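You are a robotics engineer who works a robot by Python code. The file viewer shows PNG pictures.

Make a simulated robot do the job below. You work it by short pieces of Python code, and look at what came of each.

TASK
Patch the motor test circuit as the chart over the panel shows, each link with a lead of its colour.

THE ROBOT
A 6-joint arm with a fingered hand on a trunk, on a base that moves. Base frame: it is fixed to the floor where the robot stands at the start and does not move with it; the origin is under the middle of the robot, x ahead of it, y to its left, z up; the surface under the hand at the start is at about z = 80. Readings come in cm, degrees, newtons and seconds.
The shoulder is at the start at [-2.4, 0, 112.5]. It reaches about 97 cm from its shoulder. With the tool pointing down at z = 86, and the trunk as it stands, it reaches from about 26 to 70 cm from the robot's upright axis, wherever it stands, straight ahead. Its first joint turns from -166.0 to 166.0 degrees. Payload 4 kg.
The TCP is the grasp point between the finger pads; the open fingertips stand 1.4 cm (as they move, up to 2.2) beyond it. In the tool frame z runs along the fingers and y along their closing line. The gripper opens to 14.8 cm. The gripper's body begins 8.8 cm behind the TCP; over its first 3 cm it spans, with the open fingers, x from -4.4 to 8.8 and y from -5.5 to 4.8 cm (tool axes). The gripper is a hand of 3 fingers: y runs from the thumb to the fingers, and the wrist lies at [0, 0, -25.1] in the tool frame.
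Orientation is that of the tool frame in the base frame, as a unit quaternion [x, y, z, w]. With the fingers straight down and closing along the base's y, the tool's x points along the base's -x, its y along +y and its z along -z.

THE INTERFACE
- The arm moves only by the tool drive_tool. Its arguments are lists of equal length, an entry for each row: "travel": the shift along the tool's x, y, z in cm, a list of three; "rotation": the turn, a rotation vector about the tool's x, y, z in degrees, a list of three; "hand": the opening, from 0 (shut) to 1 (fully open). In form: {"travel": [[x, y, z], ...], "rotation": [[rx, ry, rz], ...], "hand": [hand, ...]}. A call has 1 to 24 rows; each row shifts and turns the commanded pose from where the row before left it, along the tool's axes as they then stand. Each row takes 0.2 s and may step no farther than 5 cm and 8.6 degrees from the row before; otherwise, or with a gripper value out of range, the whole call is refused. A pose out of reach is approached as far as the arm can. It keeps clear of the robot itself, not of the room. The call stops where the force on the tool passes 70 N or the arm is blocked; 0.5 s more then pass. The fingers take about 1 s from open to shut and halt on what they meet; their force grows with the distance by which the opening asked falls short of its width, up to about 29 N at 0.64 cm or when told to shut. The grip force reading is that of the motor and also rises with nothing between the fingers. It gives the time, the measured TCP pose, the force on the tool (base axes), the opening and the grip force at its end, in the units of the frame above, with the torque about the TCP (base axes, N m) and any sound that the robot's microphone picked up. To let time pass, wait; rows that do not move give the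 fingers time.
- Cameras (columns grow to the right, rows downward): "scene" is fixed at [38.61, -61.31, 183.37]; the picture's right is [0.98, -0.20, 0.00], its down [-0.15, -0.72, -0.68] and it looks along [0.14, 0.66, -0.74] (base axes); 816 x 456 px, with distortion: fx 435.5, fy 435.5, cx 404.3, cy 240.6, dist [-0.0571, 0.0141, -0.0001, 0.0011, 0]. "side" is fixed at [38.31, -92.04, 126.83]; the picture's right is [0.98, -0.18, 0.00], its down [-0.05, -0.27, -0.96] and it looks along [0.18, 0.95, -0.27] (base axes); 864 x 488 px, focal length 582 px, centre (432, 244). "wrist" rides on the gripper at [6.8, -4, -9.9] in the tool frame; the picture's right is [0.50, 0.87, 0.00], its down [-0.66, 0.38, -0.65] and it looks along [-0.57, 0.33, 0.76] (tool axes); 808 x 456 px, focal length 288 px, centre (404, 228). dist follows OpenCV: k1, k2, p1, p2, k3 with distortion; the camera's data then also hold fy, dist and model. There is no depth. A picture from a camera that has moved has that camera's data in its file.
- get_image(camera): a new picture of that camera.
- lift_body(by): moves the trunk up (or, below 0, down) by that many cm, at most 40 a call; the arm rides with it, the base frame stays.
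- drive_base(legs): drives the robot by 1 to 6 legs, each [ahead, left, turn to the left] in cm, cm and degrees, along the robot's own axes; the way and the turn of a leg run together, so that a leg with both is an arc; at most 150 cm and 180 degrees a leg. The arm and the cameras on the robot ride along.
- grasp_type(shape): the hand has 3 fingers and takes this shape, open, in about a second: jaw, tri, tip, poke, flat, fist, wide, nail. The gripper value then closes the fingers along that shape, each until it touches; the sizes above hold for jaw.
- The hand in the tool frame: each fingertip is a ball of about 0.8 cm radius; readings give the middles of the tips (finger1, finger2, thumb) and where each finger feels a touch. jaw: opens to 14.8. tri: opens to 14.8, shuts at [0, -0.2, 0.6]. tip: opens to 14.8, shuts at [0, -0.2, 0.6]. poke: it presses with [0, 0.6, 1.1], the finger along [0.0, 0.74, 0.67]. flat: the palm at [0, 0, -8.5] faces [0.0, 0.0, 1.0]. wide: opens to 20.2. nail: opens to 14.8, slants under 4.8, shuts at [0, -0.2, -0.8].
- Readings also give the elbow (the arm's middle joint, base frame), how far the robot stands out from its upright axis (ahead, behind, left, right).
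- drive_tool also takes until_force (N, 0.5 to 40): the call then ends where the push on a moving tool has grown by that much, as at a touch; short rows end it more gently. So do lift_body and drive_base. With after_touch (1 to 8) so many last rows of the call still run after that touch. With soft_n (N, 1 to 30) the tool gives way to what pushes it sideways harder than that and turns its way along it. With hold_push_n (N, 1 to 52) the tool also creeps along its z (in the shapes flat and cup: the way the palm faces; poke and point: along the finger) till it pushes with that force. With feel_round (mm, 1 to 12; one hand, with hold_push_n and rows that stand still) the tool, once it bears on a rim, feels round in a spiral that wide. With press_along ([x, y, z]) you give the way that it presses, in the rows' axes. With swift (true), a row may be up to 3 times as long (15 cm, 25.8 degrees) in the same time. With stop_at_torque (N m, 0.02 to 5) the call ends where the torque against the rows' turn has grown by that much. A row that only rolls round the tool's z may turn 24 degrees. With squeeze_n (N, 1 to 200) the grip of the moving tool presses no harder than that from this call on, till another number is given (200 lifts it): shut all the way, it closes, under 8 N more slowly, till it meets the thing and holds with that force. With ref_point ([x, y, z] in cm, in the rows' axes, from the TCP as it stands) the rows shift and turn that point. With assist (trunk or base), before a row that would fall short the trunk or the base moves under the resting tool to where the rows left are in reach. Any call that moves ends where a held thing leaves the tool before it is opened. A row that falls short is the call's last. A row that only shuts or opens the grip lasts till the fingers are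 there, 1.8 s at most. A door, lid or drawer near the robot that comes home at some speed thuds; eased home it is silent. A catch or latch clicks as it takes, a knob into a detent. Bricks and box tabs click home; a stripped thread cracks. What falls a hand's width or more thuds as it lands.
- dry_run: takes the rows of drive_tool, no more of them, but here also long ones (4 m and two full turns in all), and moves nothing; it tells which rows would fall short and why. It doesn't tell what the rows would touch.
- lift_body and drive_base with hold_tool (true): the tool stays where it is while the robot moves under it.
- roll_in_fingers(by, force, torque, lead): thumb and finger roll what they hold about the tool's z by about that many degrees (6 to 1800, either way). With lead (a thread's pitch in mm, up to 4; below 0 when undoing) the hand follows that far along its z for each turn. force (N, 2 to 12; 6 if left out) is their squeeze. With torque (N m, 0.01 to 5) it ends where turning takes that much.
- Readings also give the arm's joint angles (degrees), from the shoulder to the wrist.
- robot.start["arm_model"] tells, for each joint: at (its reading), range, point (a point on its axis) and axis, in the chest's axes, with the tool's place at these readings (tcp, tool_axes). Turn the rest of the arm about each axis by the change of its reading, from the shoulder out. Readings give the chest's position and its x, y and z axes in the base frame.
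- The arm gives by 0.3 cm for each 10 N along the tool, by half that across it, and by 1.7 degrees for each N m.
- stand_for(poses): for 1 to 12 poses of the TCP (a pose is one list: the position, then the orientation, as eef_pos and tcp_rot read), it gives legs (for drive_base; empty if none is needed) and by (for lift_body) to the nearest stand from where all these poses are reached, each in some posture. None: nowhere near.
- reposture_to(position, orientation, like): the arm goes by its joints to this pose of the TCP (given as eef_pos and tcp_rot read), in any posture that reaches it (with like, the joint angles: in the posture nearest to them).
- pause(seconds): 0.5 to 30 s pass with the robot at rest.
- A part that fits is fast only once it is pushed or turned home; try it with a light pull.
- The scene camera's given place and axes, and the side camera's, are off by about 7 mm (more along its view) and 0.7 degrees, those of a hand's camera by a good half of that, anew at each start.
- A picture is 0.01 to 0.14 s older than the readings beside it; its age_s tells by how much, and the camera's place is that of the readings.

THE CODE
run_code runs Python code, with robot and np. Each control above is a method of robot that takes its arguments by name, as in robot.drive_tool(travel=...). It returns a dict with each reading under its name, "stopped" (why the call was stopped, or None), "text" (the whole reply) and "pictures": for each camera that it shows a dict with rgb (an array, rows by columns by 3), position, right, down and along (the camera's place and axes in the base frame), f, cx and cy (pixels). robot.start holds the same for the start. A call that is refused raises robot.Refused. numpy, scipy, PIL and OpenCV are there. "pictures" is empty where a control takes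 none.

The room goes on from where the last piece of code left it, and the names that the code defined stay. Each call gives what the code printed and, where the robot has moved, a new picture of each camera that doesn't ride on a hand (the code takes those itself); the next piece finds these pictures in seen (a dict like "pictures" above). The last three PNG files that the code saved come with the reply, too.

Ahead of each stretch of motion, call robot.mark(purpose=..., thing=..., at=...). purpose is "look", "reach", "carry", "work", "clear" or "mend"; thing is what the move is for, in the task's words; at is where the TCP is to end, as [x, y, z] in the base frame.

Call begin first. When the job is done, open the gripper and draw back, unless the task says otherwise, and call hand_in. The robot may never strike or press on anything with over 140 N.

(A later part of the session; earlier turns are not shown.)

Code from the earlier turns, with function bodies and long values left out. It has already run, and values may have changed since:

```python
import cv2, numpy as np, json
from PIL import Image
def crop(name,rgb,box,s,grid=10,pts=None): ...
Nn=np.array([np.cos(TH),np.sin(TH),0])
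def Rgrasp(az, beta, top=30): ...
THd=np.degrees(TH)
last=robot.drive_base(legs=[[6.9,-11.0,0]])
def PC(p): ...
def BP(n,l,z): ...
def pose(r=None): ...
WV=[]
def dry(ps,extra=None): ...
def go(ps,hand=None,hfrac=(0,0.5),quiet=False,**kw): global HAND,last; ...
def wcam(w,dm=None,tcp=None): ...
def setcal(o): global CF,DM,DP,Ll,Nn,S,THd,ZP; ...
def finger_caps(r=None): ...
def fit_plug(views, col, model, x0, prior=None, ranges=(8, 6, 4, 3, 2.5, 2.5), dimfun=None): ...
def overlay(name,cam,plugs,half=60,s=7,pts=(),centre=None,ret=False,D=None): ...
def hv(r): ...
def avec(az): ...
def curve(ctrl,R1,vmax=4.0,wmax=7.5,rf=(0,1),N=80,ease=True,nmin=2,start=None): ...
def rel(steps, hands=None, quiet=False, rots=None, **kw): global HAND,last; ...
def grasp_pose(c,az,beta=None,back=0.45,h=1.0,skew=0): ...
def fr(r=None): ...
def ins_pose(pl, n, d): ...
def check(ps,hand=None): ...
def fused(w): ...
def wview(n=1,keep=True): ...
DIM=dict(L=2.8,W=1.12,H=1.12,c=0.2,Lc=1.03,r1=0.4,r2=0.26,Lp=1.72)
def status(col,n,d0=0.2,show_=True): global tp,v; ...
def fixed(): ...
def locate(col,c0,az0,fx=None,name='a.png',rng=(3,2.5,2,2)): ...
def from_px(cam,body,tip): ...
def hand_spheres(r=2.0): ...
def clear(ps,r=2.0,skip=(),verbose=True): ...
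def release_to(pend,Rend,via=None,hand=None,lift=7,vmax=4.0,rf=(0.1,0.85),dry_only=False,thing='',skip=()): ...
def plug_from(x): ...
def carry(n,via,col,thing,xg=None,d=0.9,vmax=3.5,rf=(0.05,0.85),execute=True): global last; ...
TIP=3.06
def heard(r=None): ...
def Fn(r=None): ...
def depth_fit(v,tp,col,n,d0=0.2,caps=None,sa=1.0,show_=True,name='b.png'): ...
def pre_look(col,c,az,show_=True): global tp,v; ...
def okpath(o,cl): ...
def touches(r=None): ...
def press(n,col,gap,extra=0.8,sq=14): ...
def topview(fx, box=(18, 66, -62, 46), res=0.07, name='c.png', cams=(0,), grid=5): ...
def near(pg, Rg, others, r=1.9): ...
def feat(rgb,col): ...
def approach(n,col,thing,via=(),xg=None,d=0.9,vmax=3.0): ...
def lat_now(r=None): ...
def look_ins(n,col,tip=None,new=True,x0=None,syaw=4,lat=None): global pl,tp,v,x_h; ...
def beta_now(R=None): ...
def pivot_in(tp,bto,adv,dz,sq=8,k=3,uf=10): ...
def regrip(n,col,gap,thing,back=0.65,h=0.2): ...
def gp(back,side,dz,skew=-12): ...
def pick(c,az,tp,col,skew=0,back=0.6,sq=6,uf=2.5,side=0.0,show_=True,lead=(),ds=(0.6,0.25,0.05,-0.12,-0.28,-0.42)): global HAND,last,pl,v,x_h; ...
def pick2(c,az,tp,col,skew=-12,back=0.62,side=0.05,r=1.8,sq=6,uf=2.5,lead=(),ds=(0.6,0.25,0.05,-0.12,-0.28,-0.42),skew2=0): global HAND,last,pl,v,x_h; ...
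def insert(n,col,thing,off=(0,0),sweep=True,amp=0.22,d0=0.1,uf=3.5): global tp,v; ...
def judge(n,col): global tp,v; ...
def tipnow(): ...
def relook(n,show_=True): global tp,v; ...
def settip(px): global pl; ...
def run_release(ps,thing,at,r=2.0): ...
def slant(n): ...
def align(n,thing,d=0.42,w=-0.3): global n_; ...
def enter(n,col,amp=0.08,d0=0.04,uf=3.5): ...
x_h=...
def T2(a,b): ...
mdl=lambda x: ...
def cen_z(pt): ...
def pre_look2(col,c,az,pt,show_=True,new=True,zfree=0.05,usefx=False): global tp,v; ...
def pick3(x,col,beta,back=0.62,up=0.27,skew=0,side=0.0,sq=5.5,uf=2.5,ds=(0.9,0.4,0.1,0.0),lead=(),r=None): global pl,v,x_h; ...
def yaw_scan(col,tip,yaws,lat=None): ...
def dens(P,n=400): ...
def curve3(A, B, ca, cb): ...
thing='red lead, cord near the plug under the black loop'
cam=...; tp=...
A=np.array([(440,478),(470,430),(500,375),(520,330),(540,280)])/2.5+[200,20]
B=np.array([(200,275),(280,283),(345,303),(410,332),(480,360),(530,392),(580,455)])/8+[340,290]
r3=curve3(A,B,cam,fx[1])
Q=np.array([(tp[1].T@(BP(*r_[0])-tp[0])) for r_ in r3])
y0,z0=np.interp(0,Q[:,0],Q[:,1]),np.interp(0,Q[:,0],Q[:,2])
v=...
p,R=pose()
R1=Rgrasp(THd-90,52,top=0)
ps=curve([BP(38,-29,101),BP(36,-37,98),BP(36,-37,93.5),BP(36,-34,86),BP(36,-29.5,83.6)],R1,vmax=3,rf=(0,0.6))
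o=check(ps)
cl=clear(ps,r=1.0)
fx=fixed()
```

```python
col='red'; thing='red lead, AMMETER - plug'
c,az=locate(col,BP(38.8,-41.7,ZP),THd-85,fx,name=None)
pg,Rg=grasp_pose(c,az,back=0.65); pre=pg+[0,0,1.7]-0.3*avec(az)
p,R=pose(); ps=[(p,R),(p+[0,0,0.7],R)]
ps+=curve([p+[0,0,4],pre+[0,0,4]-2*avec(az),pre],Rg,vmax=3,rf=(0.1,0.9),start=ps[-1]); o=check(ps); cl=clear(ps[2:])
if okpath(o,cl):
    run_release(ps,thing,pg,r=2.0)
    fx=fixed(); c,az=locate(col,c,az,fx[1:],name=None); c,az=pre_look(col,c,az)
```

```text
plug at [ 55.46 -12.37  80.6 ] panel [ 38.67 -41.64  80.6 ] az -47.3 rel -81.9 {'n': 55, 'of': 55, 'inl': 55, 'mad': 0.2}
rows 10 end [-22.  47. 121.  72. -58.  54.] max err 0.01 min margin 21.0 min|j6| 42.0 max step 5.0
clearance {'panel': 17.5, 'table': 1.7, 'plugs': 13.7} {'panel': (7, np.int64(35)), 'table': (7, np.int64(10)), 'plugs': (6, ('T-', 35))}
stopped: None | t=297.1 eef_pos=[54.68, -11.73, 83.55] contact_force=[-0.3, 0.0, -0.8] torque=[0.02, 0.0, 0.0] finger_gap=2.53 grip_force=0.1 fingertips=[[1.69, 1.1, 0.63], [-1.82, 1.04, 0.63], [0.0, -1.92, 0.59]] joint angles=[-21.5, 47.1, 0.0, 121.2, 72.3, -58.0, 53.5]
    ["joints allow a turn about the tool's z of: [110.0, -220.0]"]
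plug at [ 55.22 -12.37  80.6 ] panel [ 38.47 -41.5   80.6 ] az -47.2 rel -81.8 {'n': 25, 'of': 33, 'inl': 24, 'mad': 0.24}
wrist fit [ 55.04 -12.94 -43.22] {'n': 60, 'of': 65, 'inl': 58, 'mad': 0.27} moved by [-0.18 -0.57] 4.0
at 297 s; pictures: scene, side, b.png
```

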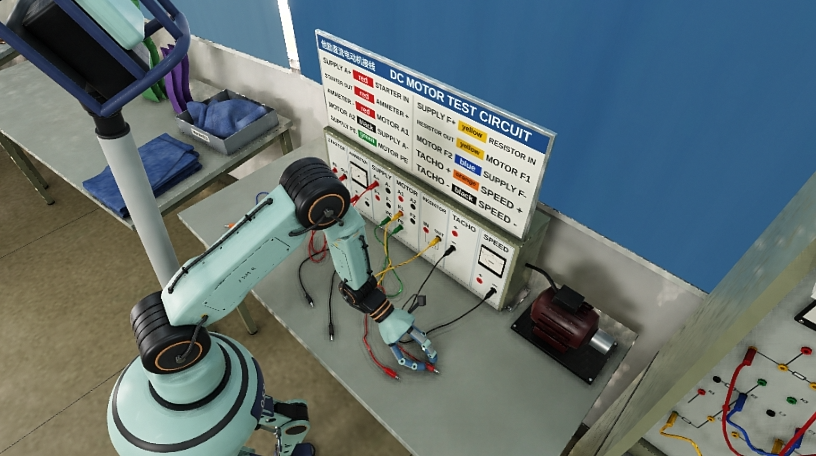

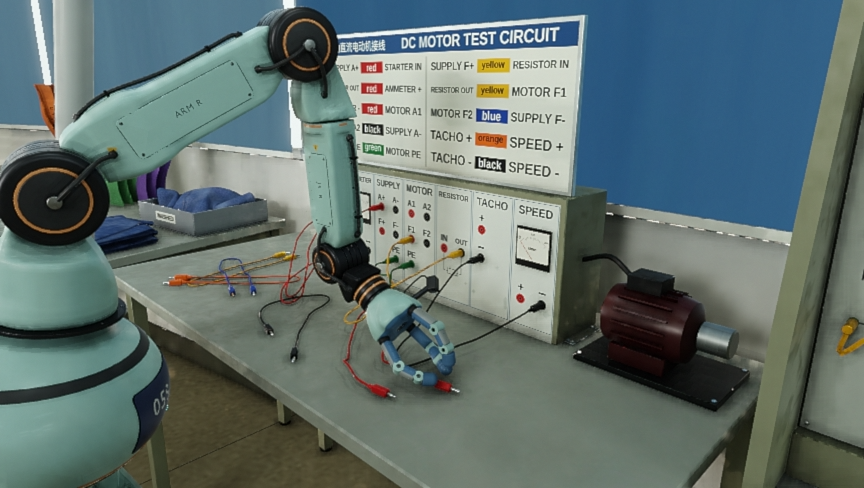

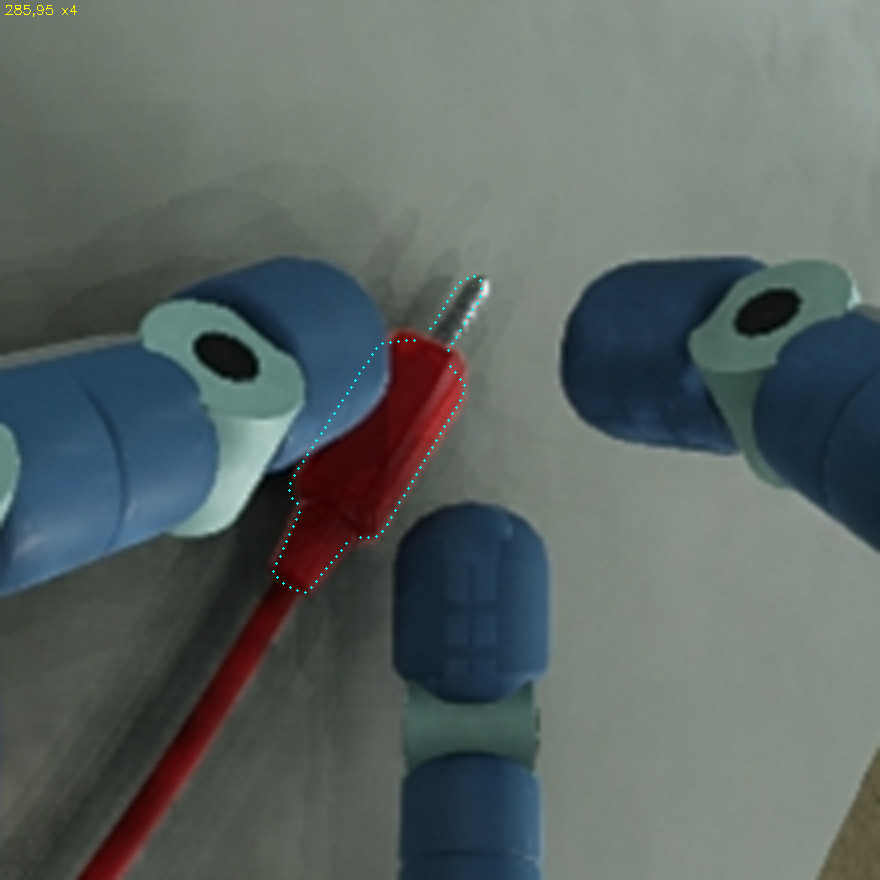

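```python
cam=wcam(v,tcp=tp); ims=[]; caps=finger_caps()
zr=lambda r:80.04+0.36*(abs(np.cos(np.radians(r)))+abs(np.sin(np.radians(r))))+0.2
for r0 in (-35,-15,15,35):
    x0=np.r_[c[:2],zr(r0),az-2,0,r0]
    x,info=fit_plug([(cam,caps)],col,mdl,x0,prior=lambda x:np.repeat([(x[2]-zr(x[5]))/0.03,x[4]/1.0],4)*0.25,ranges=(5,4,3,2.5,2.5)); print(x,info)
    ims.append(overlay('',cam,[mdl(x)],half=50,s=4,centre=(380,205),ret=True))
Image.fromarray(np.hstack(ims)).save('b.png'); crop('a.png',fx[1]['rgb'],(420,365,470,405),16)
```

```text
[ 55.   -12.9   80.72 -44.86  -0.15 -22.75] {'n': 65, 'of': 67, 'inl': 60, 'mad': 0.11}
[ 55.   -12.89  80.72 -44.64  -0.24 -22.14] {'n': 62, 'of': 66, 'inl': 57, 'mad': 0.14}
[ 55.04 -12.89  80.77 -44.34  -1.23  41.47] {'n': 65, 'of': 68, 'inl': 63, 'mad': 0.13}
[ 55.04 -12.9   80.77 -44.42  -1.12  41.42] {'n': 65, 'of': 68, 'inl': 63, 'mad': 0.11}
at 297 s; pictures: b.png, a.png
```

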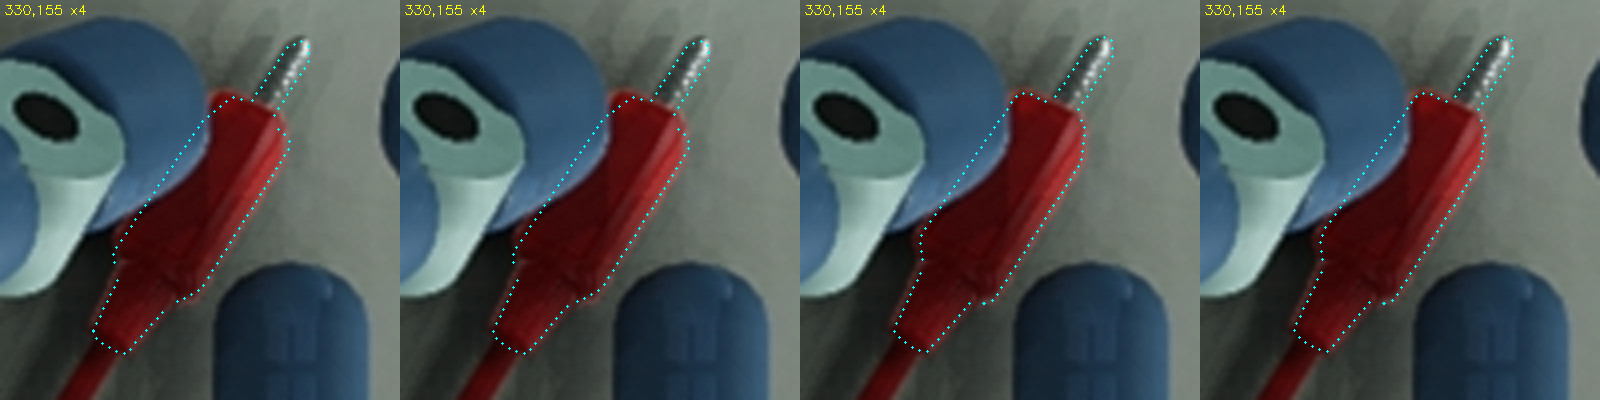

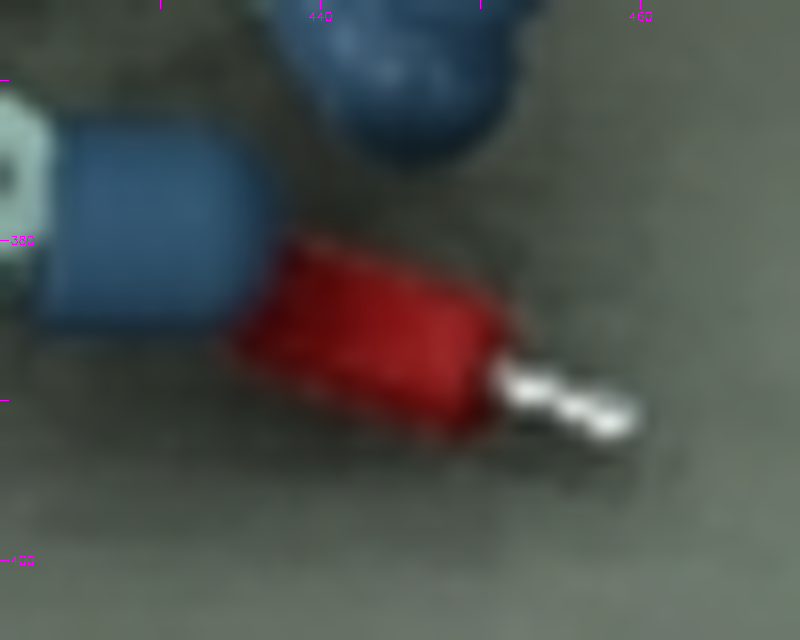

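```python
c,az=np.array([55.04,-12.89,ZP]),-44.4
ok=pick(c,az,tp,col,back=0.65,side=0.2,sq=5.5); print(ok)
ims=[]; cam=wcam(v,tcp=(np.zeros(3),np.eye(3))); caps=finger_caps(dict(eef_pos=[0,0,0],tcp_rot=[0,0,0,1],fingertips=last['fingertips'])); lat=lat_now()
for r0 in (-25,0,25,45):
    x0=np.array([0.65,lat,-0.25,0,0,r0])
    x,info=fit_plug([(cam,caps)],col,plug_from,x0,prior=lambda x:(x-x0)/np.array([1,0.03,0.4,3,15,15])*0.5,ranges=(7,5,4,3,2.5,2.5)); print(x,info)
    ims.append(overlay('',cam,[plug_from(x)],half=50,s=4,centre=(395,195),ret=True))
Image.fromarray(np.hstack(ims)).save('b.png')
```

```text
stopped: None | t=299.9 eef_pos=[54.74, -12.15, 81.86] contact_force=[-1.0, 1.0, 0.0] torque=[0.01, -0.02, -0.03] finger_gap=1.46 grip_force=5.6 fingertips=[[0.63, 0.41, 0.35], [-0.96, 0.81, 0.5], [0.02, -1.42, 0.54]] joint angles=[-20.0, 49.2, 0.0, 122.4, 65.8, -58.7, 57.1]
    ['mean force: [-0.08, -0.07, -0.15]', 'touch: [-, [-0.7, 0.32, 0.54], [-0.3, -0.84, 0.5]]', "joints allow a turn about the tool's z of: [110.0, -230.0]", 'a touch in row 7; it went on from row 8']
TCP over plan -0.12 tips z [82.3  81.23 80.98] r [0.75 1.26 1.42] [None, [-0.7, 0.32, 0.54], [-0.3, -0.84, 0.5]]
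in hand [ 0.68  0.01 -0.04  5.1  -4.65 -1.66] {'n': 29, 'of': 36, 'inl': 26, 'mad': 0.27}
True
[ 0.65  0.03 -0.02  4.87 -4.27 -2.79] {'n': 33, 'of': 38, 'inl': 28, 'mad': 0.24}
[ 0.65  0.03 -0.03  4.83 -3.98 -2.22] {'n': 32, 'of': 38, 'inl': 28, 'mad': 0.28}
[ 0.66  0.03 -0.02  4.69 -3.98 -1.41] {'n': 31, 'of': 38, 'inl': 28, 'mad': 0.27}
[ 0.65  0.03 -0.03  5.16 -4.68 -3.67] {'n': 33, 'of': 38, 'inl': 28, 'mad': 0.3}
at 300 s; pictures: scene, side, a.png, b.png
```

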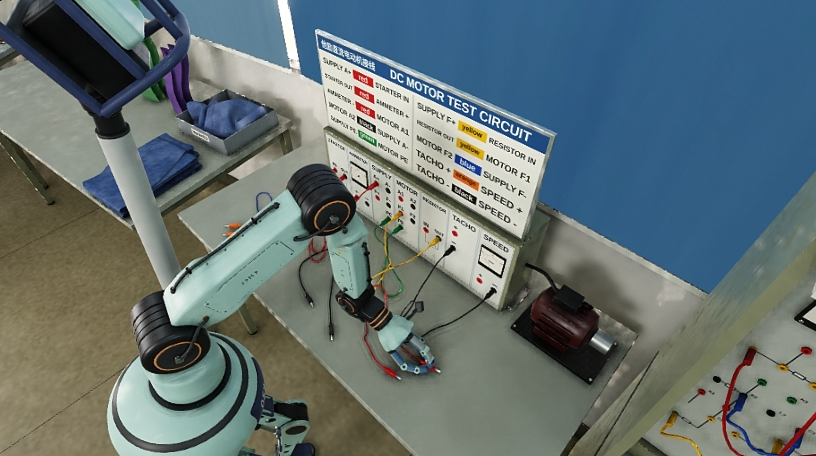

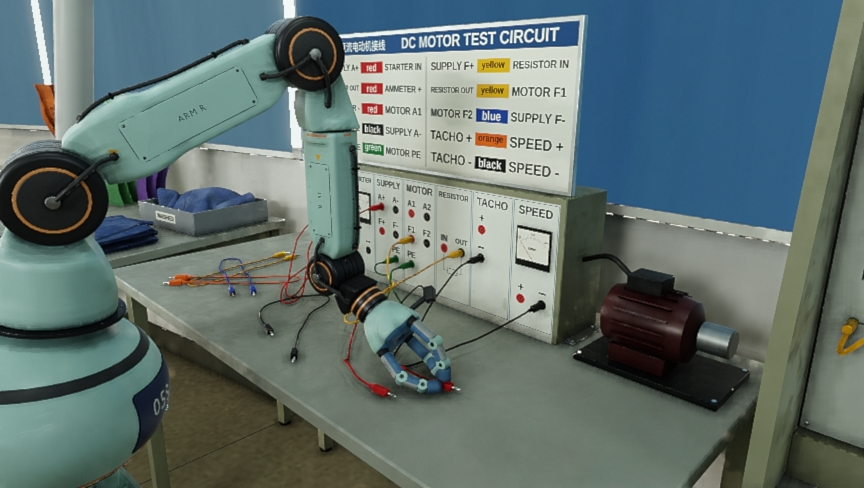

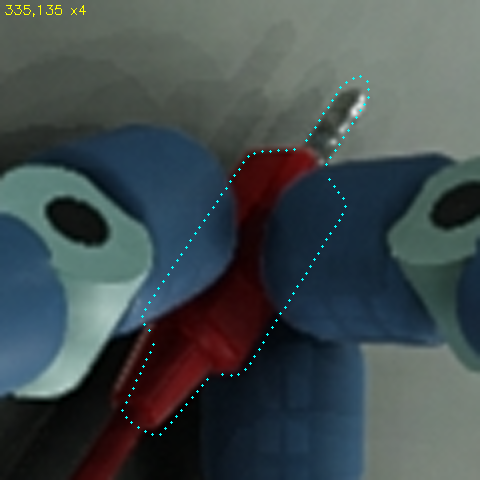

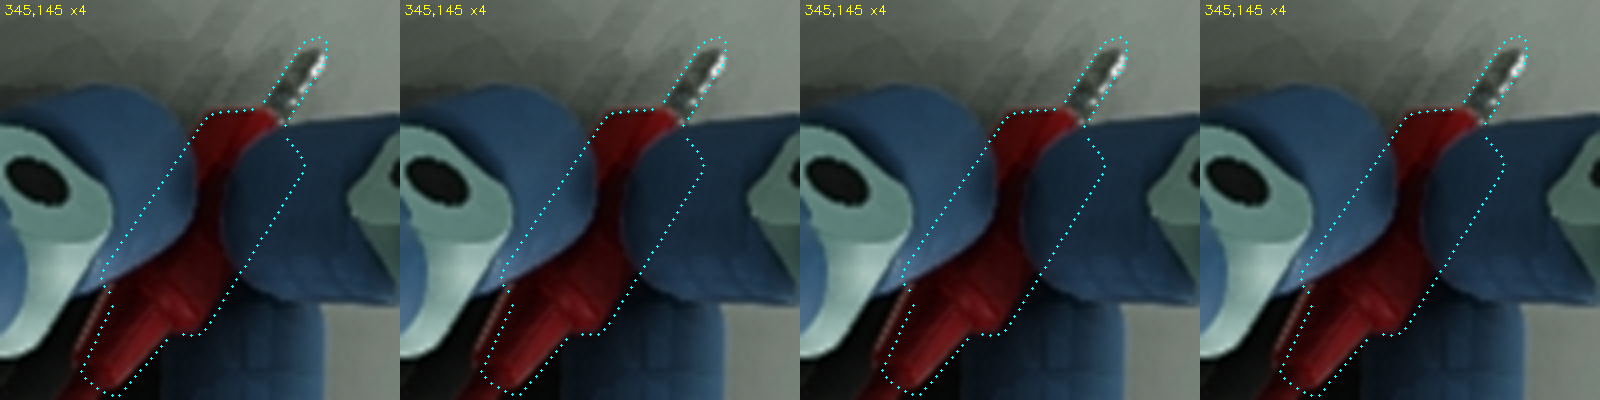

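```python
p,R=pose(); plx=plug_from([0.68,0,-0.15,2,-8,0]); pi_,Ri=ins_pose(plx,'AM-',0.9)
ps=[(p+[0,0,0.8],R)]; ps+=curve([p+[0,0,10],BP(39,-25,97),BP(38,0,96),BP(38,16,95),BP(52,10.5,91),pi_-3*Nn+[0,0,0.8],pi_],Ri,vmax=3.3,rf=(0.1,0.8),start=ps[0])
o=check(ps); cl=clear(ps[1:],r=1.4)
for i,(a,b) in enumerate(ps): print(i,PC(a).round(1),round((np.degrees(np.arctan2(b[1,2],b[0,2]))-THd+180)%360-180),o[i,:6].round())
print(dry(ps[:24]))
```

```text
rows 24 end [-59.  45. 106.  48. -33.  29.] max err 0.0 min margin 8.0 min|j6| 33.0 max step 12.0
clearance {'panel': 2.4, 'table': 2.6, 'plugs': 1.6} {'panel': (22, np.int64(0)), 'table': (0, np.int64(20)), 'plugs': (22, ('AM+', 22))}
0 [ 38.2 -41.   82.7] -79 [-20.  48. 123.  66. -58.  56.]
1 [ 38.2 -40.8  84.4] -79 [-21.  45. 124.  68. -58.  55.]
2 [ 38.3 -39.2  87.1] -79 [-23.  41. 126.  71. -58.  52.]
3 [ 38.3 -36.7  89.1] -77 [-26.  38. 129.  73. -58.  51.]
4 [ 38.4 -33.9  90.5] -73 [-30.  34. 132.  73. -58.  51.]
5 [ 38.4 -30.9  91.6] -69 [-34.  32. 135.  73. -58.  50.]
6 [ 38.5 -27.8  92.5] -66 [-39.  30. 137.  75. -58.  50.]
7 [ 38.6 -24.7  93.2] -63 [-43.  29. 138.  76. -58.  49.]
8 [ 38.7 -21.6  93.7] -60 [-48.  28. 139.  78. -58.  48.]
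9 [ 38.9 -18.4  94.1] -57 [-53.  28. 139.  80. -59.  47.]
10 [ 39.1 -15.2  94.4] -53 [-57.  28. 139.  82. -59.  46.]
11 [ 39.4 -12.1  94.5] -50 [-61.  28. 138.  84. -59.  44.]
12 [39.7 -8.9 94.6] -47 [-65.  28. 137.  85. -59.  43.]
13 [40.3 -5.8 94.6] -43 [-69.  29. 135.  86. -58.  41.]
14 [40.9 -2.7 94.5] -40 [-71.  30. 133.  86. -58.  39.]
15 [41.8  0.4 94.2] -35 [-74.  31. 131.  85. -57.  37.]
16 [43.1  3.3 93.8] -31 [-75.  33. 128.  83. -55.  35.]
17 [44.8  5.9 93.3] -25 [-75.  34. 126.  80. -53.  34.]
18 [47.   8.  92.5] -19 [-73.  36. 123.  73. -49.  32.]
19 [49.8  9.2 91.5] -12 [-70.  37. 121.  64. -45.  32.]
20 [52.7  9.5 90.5] -4 [-65.  38. 119.  53. -39.  33.]
21 [55.7  9.2 89.5] -2 [-62.  41. 114.  49. -36.  32.]
22 [58.6  8.6 88.5] -2 [-60.  44. 109.  48. -34.  30.]
23 [60.   8.5 88.1] -2 [-59.  45. 106.  48. -33.  29.]
every row is in reach
at 300 s; pictures: scene, side
```

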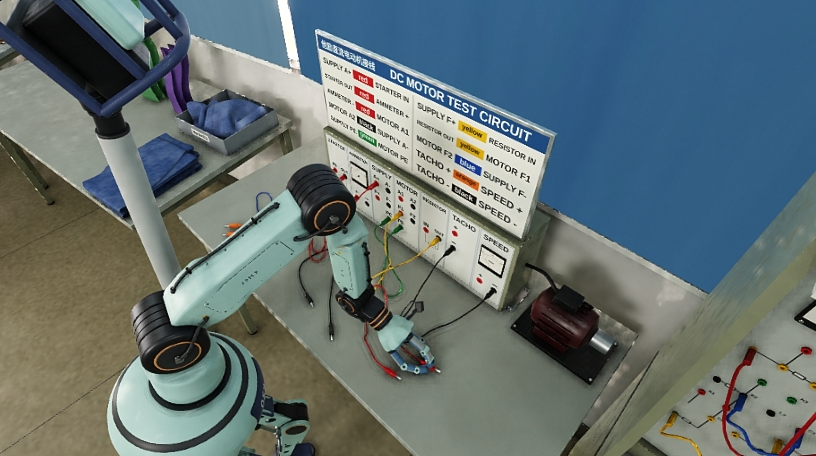

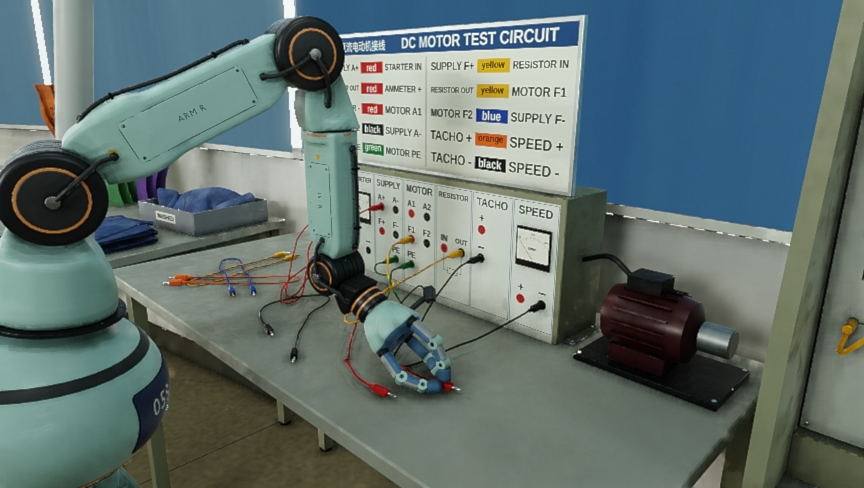

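```python
robot.mark(purpose='carry',thing=thing,at=pi_.tolist()); go(ps); print(fr())
look_ins('AM-',col)
fx=fixed(); topview(fx,box=(20,64,-48,26),res=0.065,cams=(0,))
```

```text
stopped: None | t=305.1 eef_pos=[44.44, 40.89, 88.14] contact_force=[0.3, 0.7, -0.4] torque=[-0.01, -0.01, 0.0] finger_gap=1.42 grip_force=5.6 fingertips=[[0.63, 0.41, 0.35], [-0.9, 0.8, 0.38], [0.02, -1.42, 0.54]] joint angles=[-59.4, 44.7, 0.0, 107.1, 48.7, -33.4, 29.0]
    ['touch: [-, [-0.69, 0.3, 0.4], [-0.16, -0.87, 0.54]]', "joints allow a turn about the tool's z of: [140.0, -200.0]"]
(array([0.75, 1.2 , 1.42]), array([0.35, 0.38, 0.54]))
['AM-', 'A+', 'F+', 'F-', 'A1', 'A2', 'T+']
view shift [-0.05  0.03  0.07  0.03 -0.02  0.  ] res px 0.69
lat 0.06 in hand [ 0.67  0.1   0.13  3.65 -4.25 -3.8 ] axis height at pinch 0.08 {'n': 35, 'of': 40, 'inl': 34, 'mad': 0.12}
tip - socket (n,l,z) [-1.1   0.35  0.3 ] axis [ 1.    0.03 -0.06] tip px [427.99 154.4 ]
at 305 s; pictures: scene, side, b.png, c.png
```

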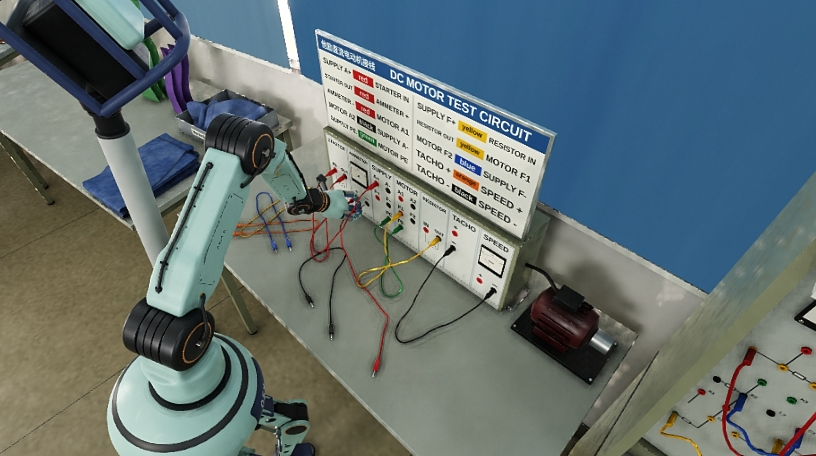

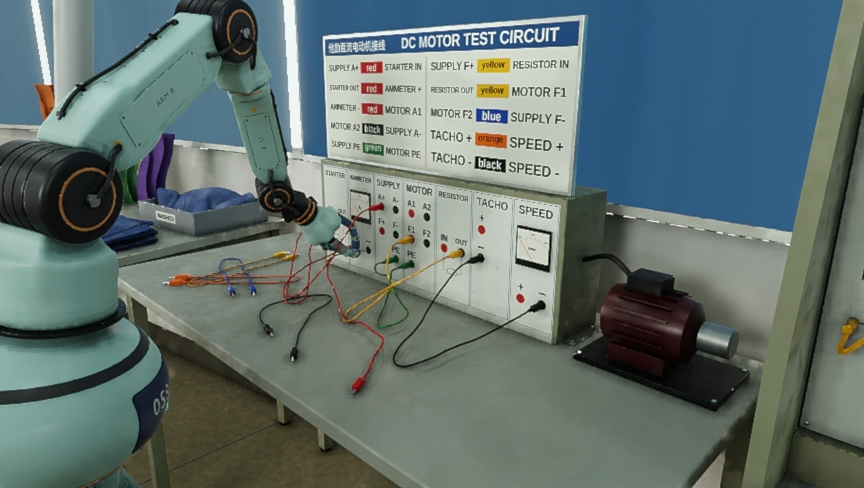

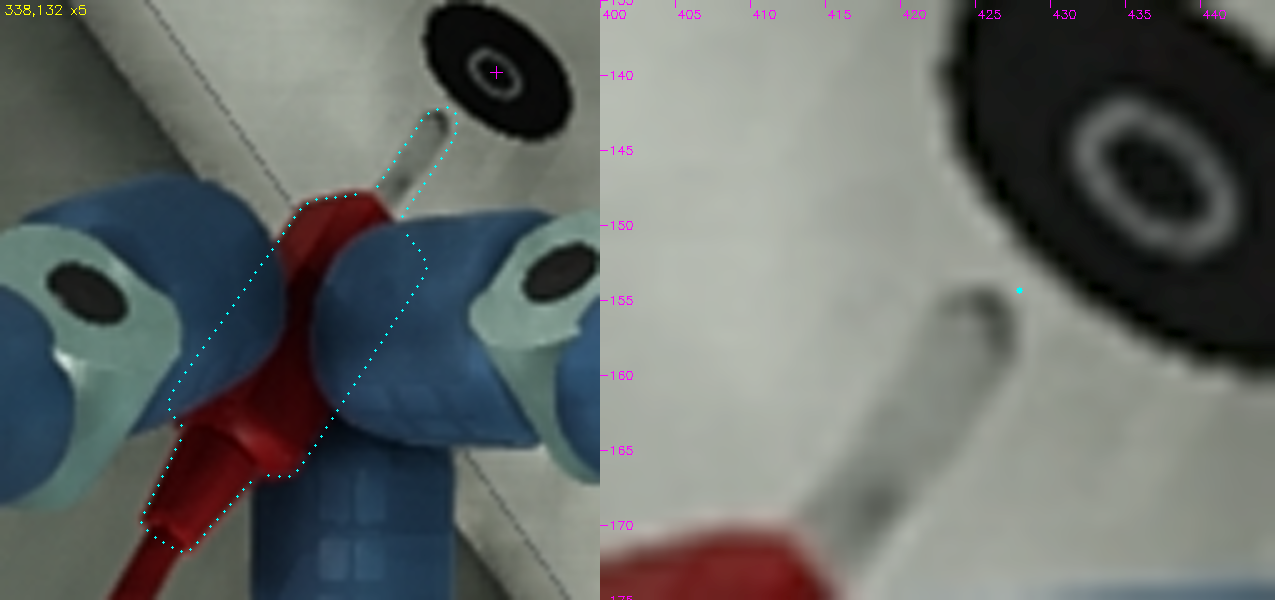

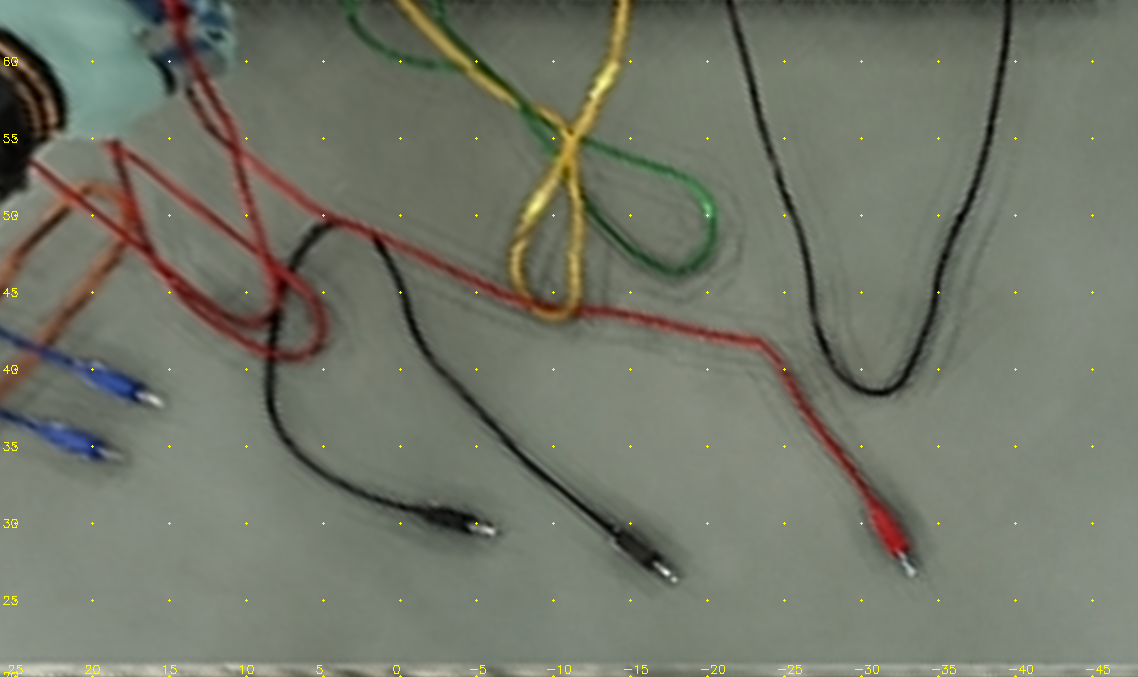

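```python
import inspect
look_ins('AM-',col,tip=(426.6,154.4),new=False,x0=x_h)
```

```text
lat 0.06 in hand [ 0.68  0.1   0.1   3.65 -3.22 -7.32] axis height at pinch 0.06 {'n': 33, 'of': 36, 'inl': 33, 'mad': 0.12}
tip - socket (n,l,z) [-1.1   0.35  0.21] axis [ 1.    0.03 -0.08] tip px [426.75 154.56]
at 305 s; pictures: b.png
```

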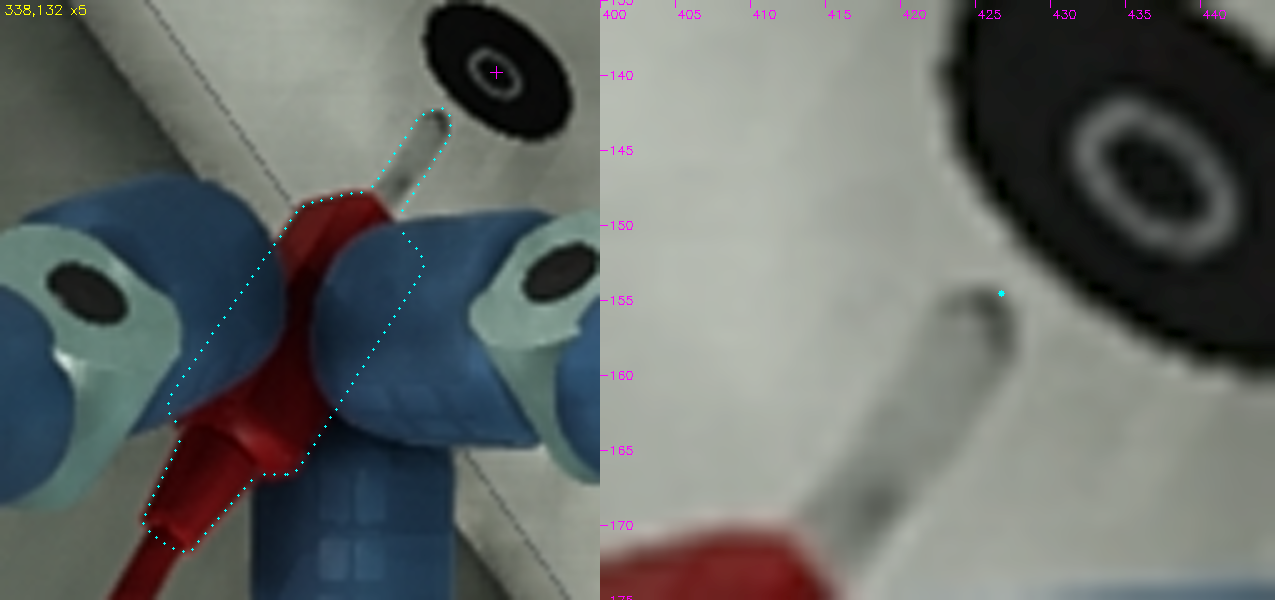

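```python
align('AM-',thing)
```

```text
stopped: None | t=306.0 eef_pos=[44.94, 41.34, 87.91] contact_force=[-0.3, 1.5, -0.3] torque=[-0.01, -0.03, 0.0] finger_gap=1.42 grip_force=5.5 fingertips=[[0.63, 0.41, 0.35], [-0.9, 0.8, 0.38], [0.02, -1.42, 0.54]] joint angles=[-59.8, 46.9, 0.0, 107.2, 44.8, -39.5, 35.1]
    ['touch: [-, [-0.79, 0.36, 0.34], [-0.22, -0.82, 0.55]]', "joints allow a turn about the tool's z of: [130.0, -200.0]"]
view shift [-0.07 -0.04  0.06  0.03  0.03  0.01] res px 0.48
tip by the old estimate [-0.44  0.22  0.24] px [426.75 154.56] hole px [428.93 152.77] target seen True
at 306 s; pictures: scene, side, b.png
```

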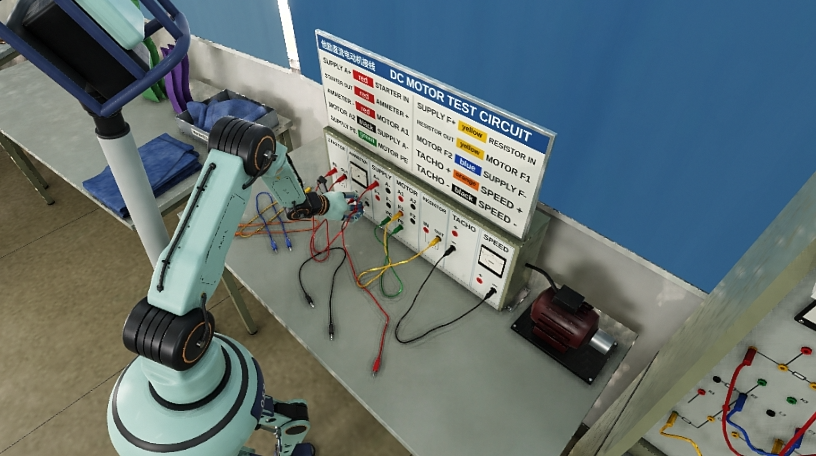

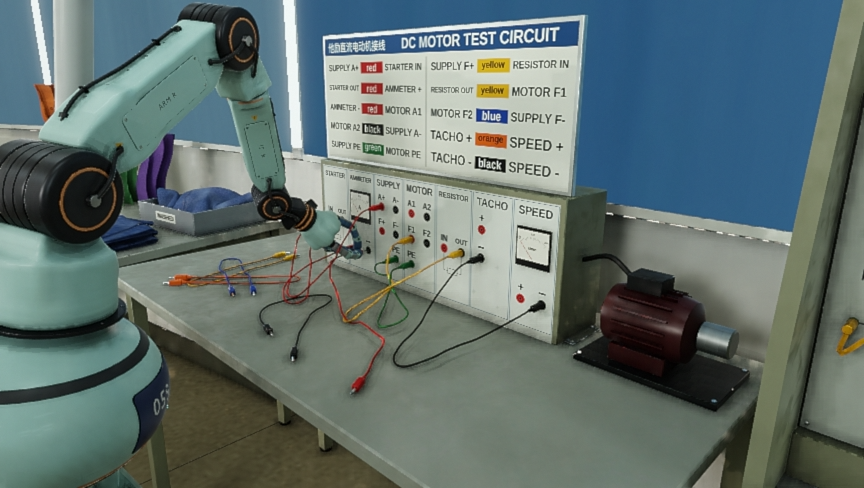

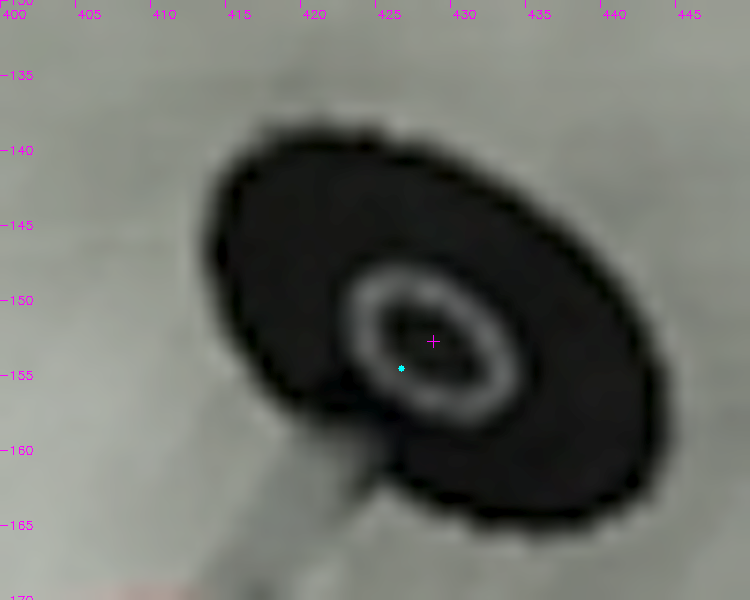

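```python
look_ins('AM-',col,new=True,x0=x_h)
```

```text
['AM-', 'A+', 'F+', 'F-', 'A1']
view shift [-0.07 -0.04  0.06  0.04  0.03  0.01] res px 0.51
lat 0.02 in hand [ 0.7   0.08  0.09  4.44 -4.42 -5.31] axis height at pinch 0.04 {'n': 32, 'of': 36, 'inl': 32, 'mad': 0.1}
tip - socket (n,l,z) [-0.42  0.23  0.3 ] axis [1.   0.02 0.02] tip px [427.62 153.92]
at 306 s; pictures: b.png
```

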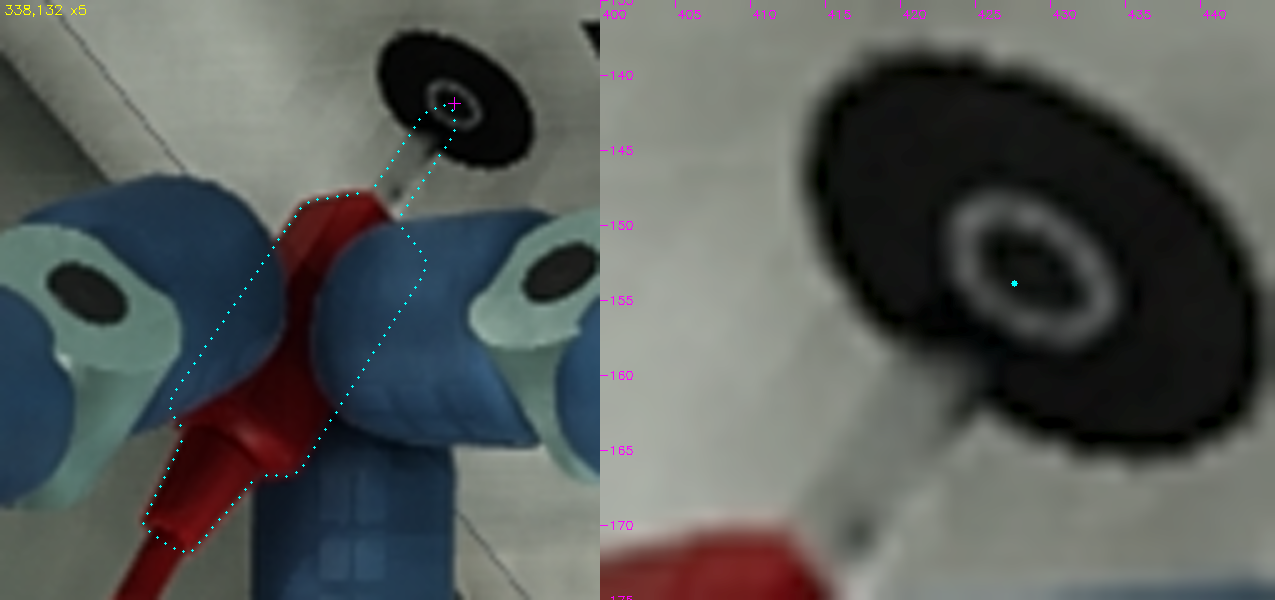

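```python
import itertools
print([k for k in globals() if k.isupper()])
def zoom(rgb,x0,y0,w=30,h=30,s=20,g=0.5):
    b=cv2.resize(rgb[y0:y0+h,x0:x0+w],None,fx=s,fy=s,interpolation=cv2.INTER_CUBIC)
    b=np.clip(255*(b/255.)**g,0,255).astype(np.uint8)
    for k in range(0,w,5): cv2.line(b,(k*s,0),(k*s,7),(255,0,255),1); cv2.putText(b,str(x0+k),(k*s+2,18),0,0.4,(255,0,255),1)
    for k in range(0,h,5): cv2.line(b,(0,k*s),(7,k*s),(255,0,255),1); cv2.putText(b,str(y0+k),(9,k*s+4),0,0.4,(255,0,255),1)
    return b
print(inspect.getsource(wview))
ims=[wview(4,keep=False)['rgb'].astype(float) for _ in range(2)]
Image.fromarray(zoom(np.mean(ims,0).astype(np.uint8),408,143)).save('b.png')
```

```text
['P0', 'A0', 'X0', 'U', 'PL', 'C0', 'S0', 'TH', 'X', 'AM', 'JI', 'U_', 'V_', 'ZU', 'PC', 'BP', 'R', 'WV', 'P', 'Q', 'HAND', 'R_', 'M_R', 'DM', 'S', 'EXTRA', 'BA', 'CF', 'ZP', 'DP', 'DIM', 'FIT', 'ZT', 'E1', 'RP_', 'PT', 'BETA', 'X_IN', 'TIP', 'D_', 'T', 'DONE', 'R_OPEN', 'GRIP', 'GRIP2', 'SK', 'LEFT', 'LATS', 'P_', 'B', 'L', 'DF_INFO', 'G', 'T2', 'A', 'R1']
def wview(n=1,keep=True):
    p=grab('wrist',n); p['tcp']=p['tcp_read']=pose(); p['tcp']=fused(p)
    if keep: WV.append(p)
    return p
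at 306 s; pictures: b.png
```

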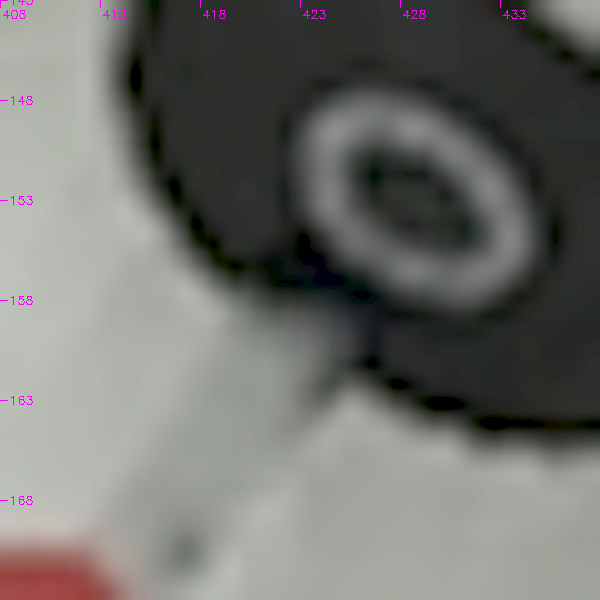

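```python
a_,b_=WV[-2]['rgb'],WV[-1]['rgb']
A_=np.hstack([zoom(a_,392,146,42,42,14,0.7),zoom(b_,392,146,42,42,14,0.7)])
B_=np.hstack([zoom(a_,362,205,42,42,14,0.6),zoom(b_,362,205,42,42,14,0.6)])
Image.fromarray(np.vstack([A_,B_])).save('b.png')
print(WV[-2]['tcp'][0],WV[-1]['tcp'][0]); print(DIM,TIP)
```

```text
[44.39 40.98 88.19] [44.9  41.35 87.94]
{'L': 2.8, 'W': 1.12, 'H': 1.12, 'c': 0.2, 'Lc': 1.03, 'r1': 0.4, 'r2': 0.26, 'Lp': 1.66} 3.06
at 306 s; pictures: b.png
```

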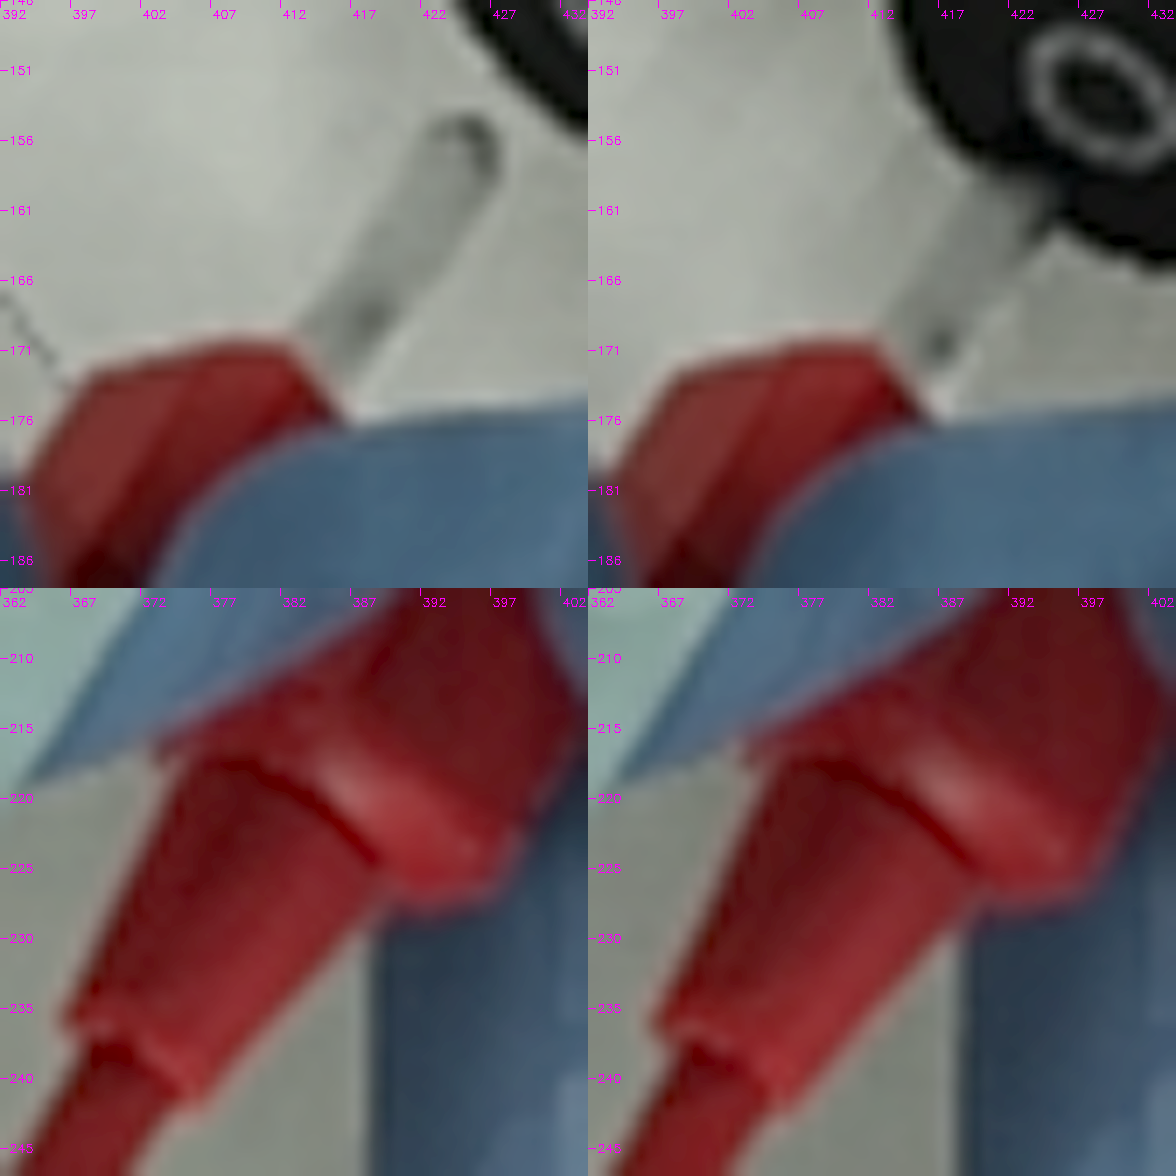

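```python
look_ins('AM-',col,tip=(426.5,154.5),new=False,x0=x_h)
ok,x=enter('AM-',col,amp=0.06,d0=0.03)
```

```text
lat 0.02 in hand [ 0.7   0.07  0.07  4.   -3.26 -5.72] axis height at pinch 0.03 {'n': 32, 'of': 37, 'inl': 32, 'mad': 0.11}
tip - socket (n,l,z) [-0.42  0.21  0.21] axis [ 1.    0.01 -0.  ] tip px [426.59 154.49]
stopped: None | t=307.7 eef_pos=[45.75, 41.49, 87.71] contact_force=[-3.5, -2.0, 1.0] torque=[0.0, 0.04, 0.01] finger_gap=1.42 grip_force=5.4 fingertips=[[0.63, 0.41, 0.35], [-0.9, 0.8, 0.38], [0.05, -1.31, 0.44]] joint angles=[-59.1, 47.5, 0.0, 105.7, 44.7, -38.6, 34.4]
    ['touch: [[0.24, 0.67, 1.12], [-0.66, 0.31, 0.41], [-0.24, -0.81, 0.47]]', "joints allow a turn about the tool's z of: [140.0, -200.0]"]
view shift [-0.05 -0.01  0.13  0.09 -0.02 -0.02] res px 0.24
tip by the old estimate [ 0.45 -0.11  0.09]
gap, yaw, pitch, roll, dl, dz [ 1.24  2.85 -0.15 -6.51 -0.    0.02] {'n': 34, 'of': 39, 'inl': 34, 'mad': 0.16}
by the hole: centre [ 0.68  0.06 -0.01] axis at pinch (left,up) [-0.01 -0.05] yaw,pitch [ 6.4 -3.5] lat reading 0.02
entered [-4.02  0.34  1.  ]
at 308 s; pictures: scene, side, b.png
```

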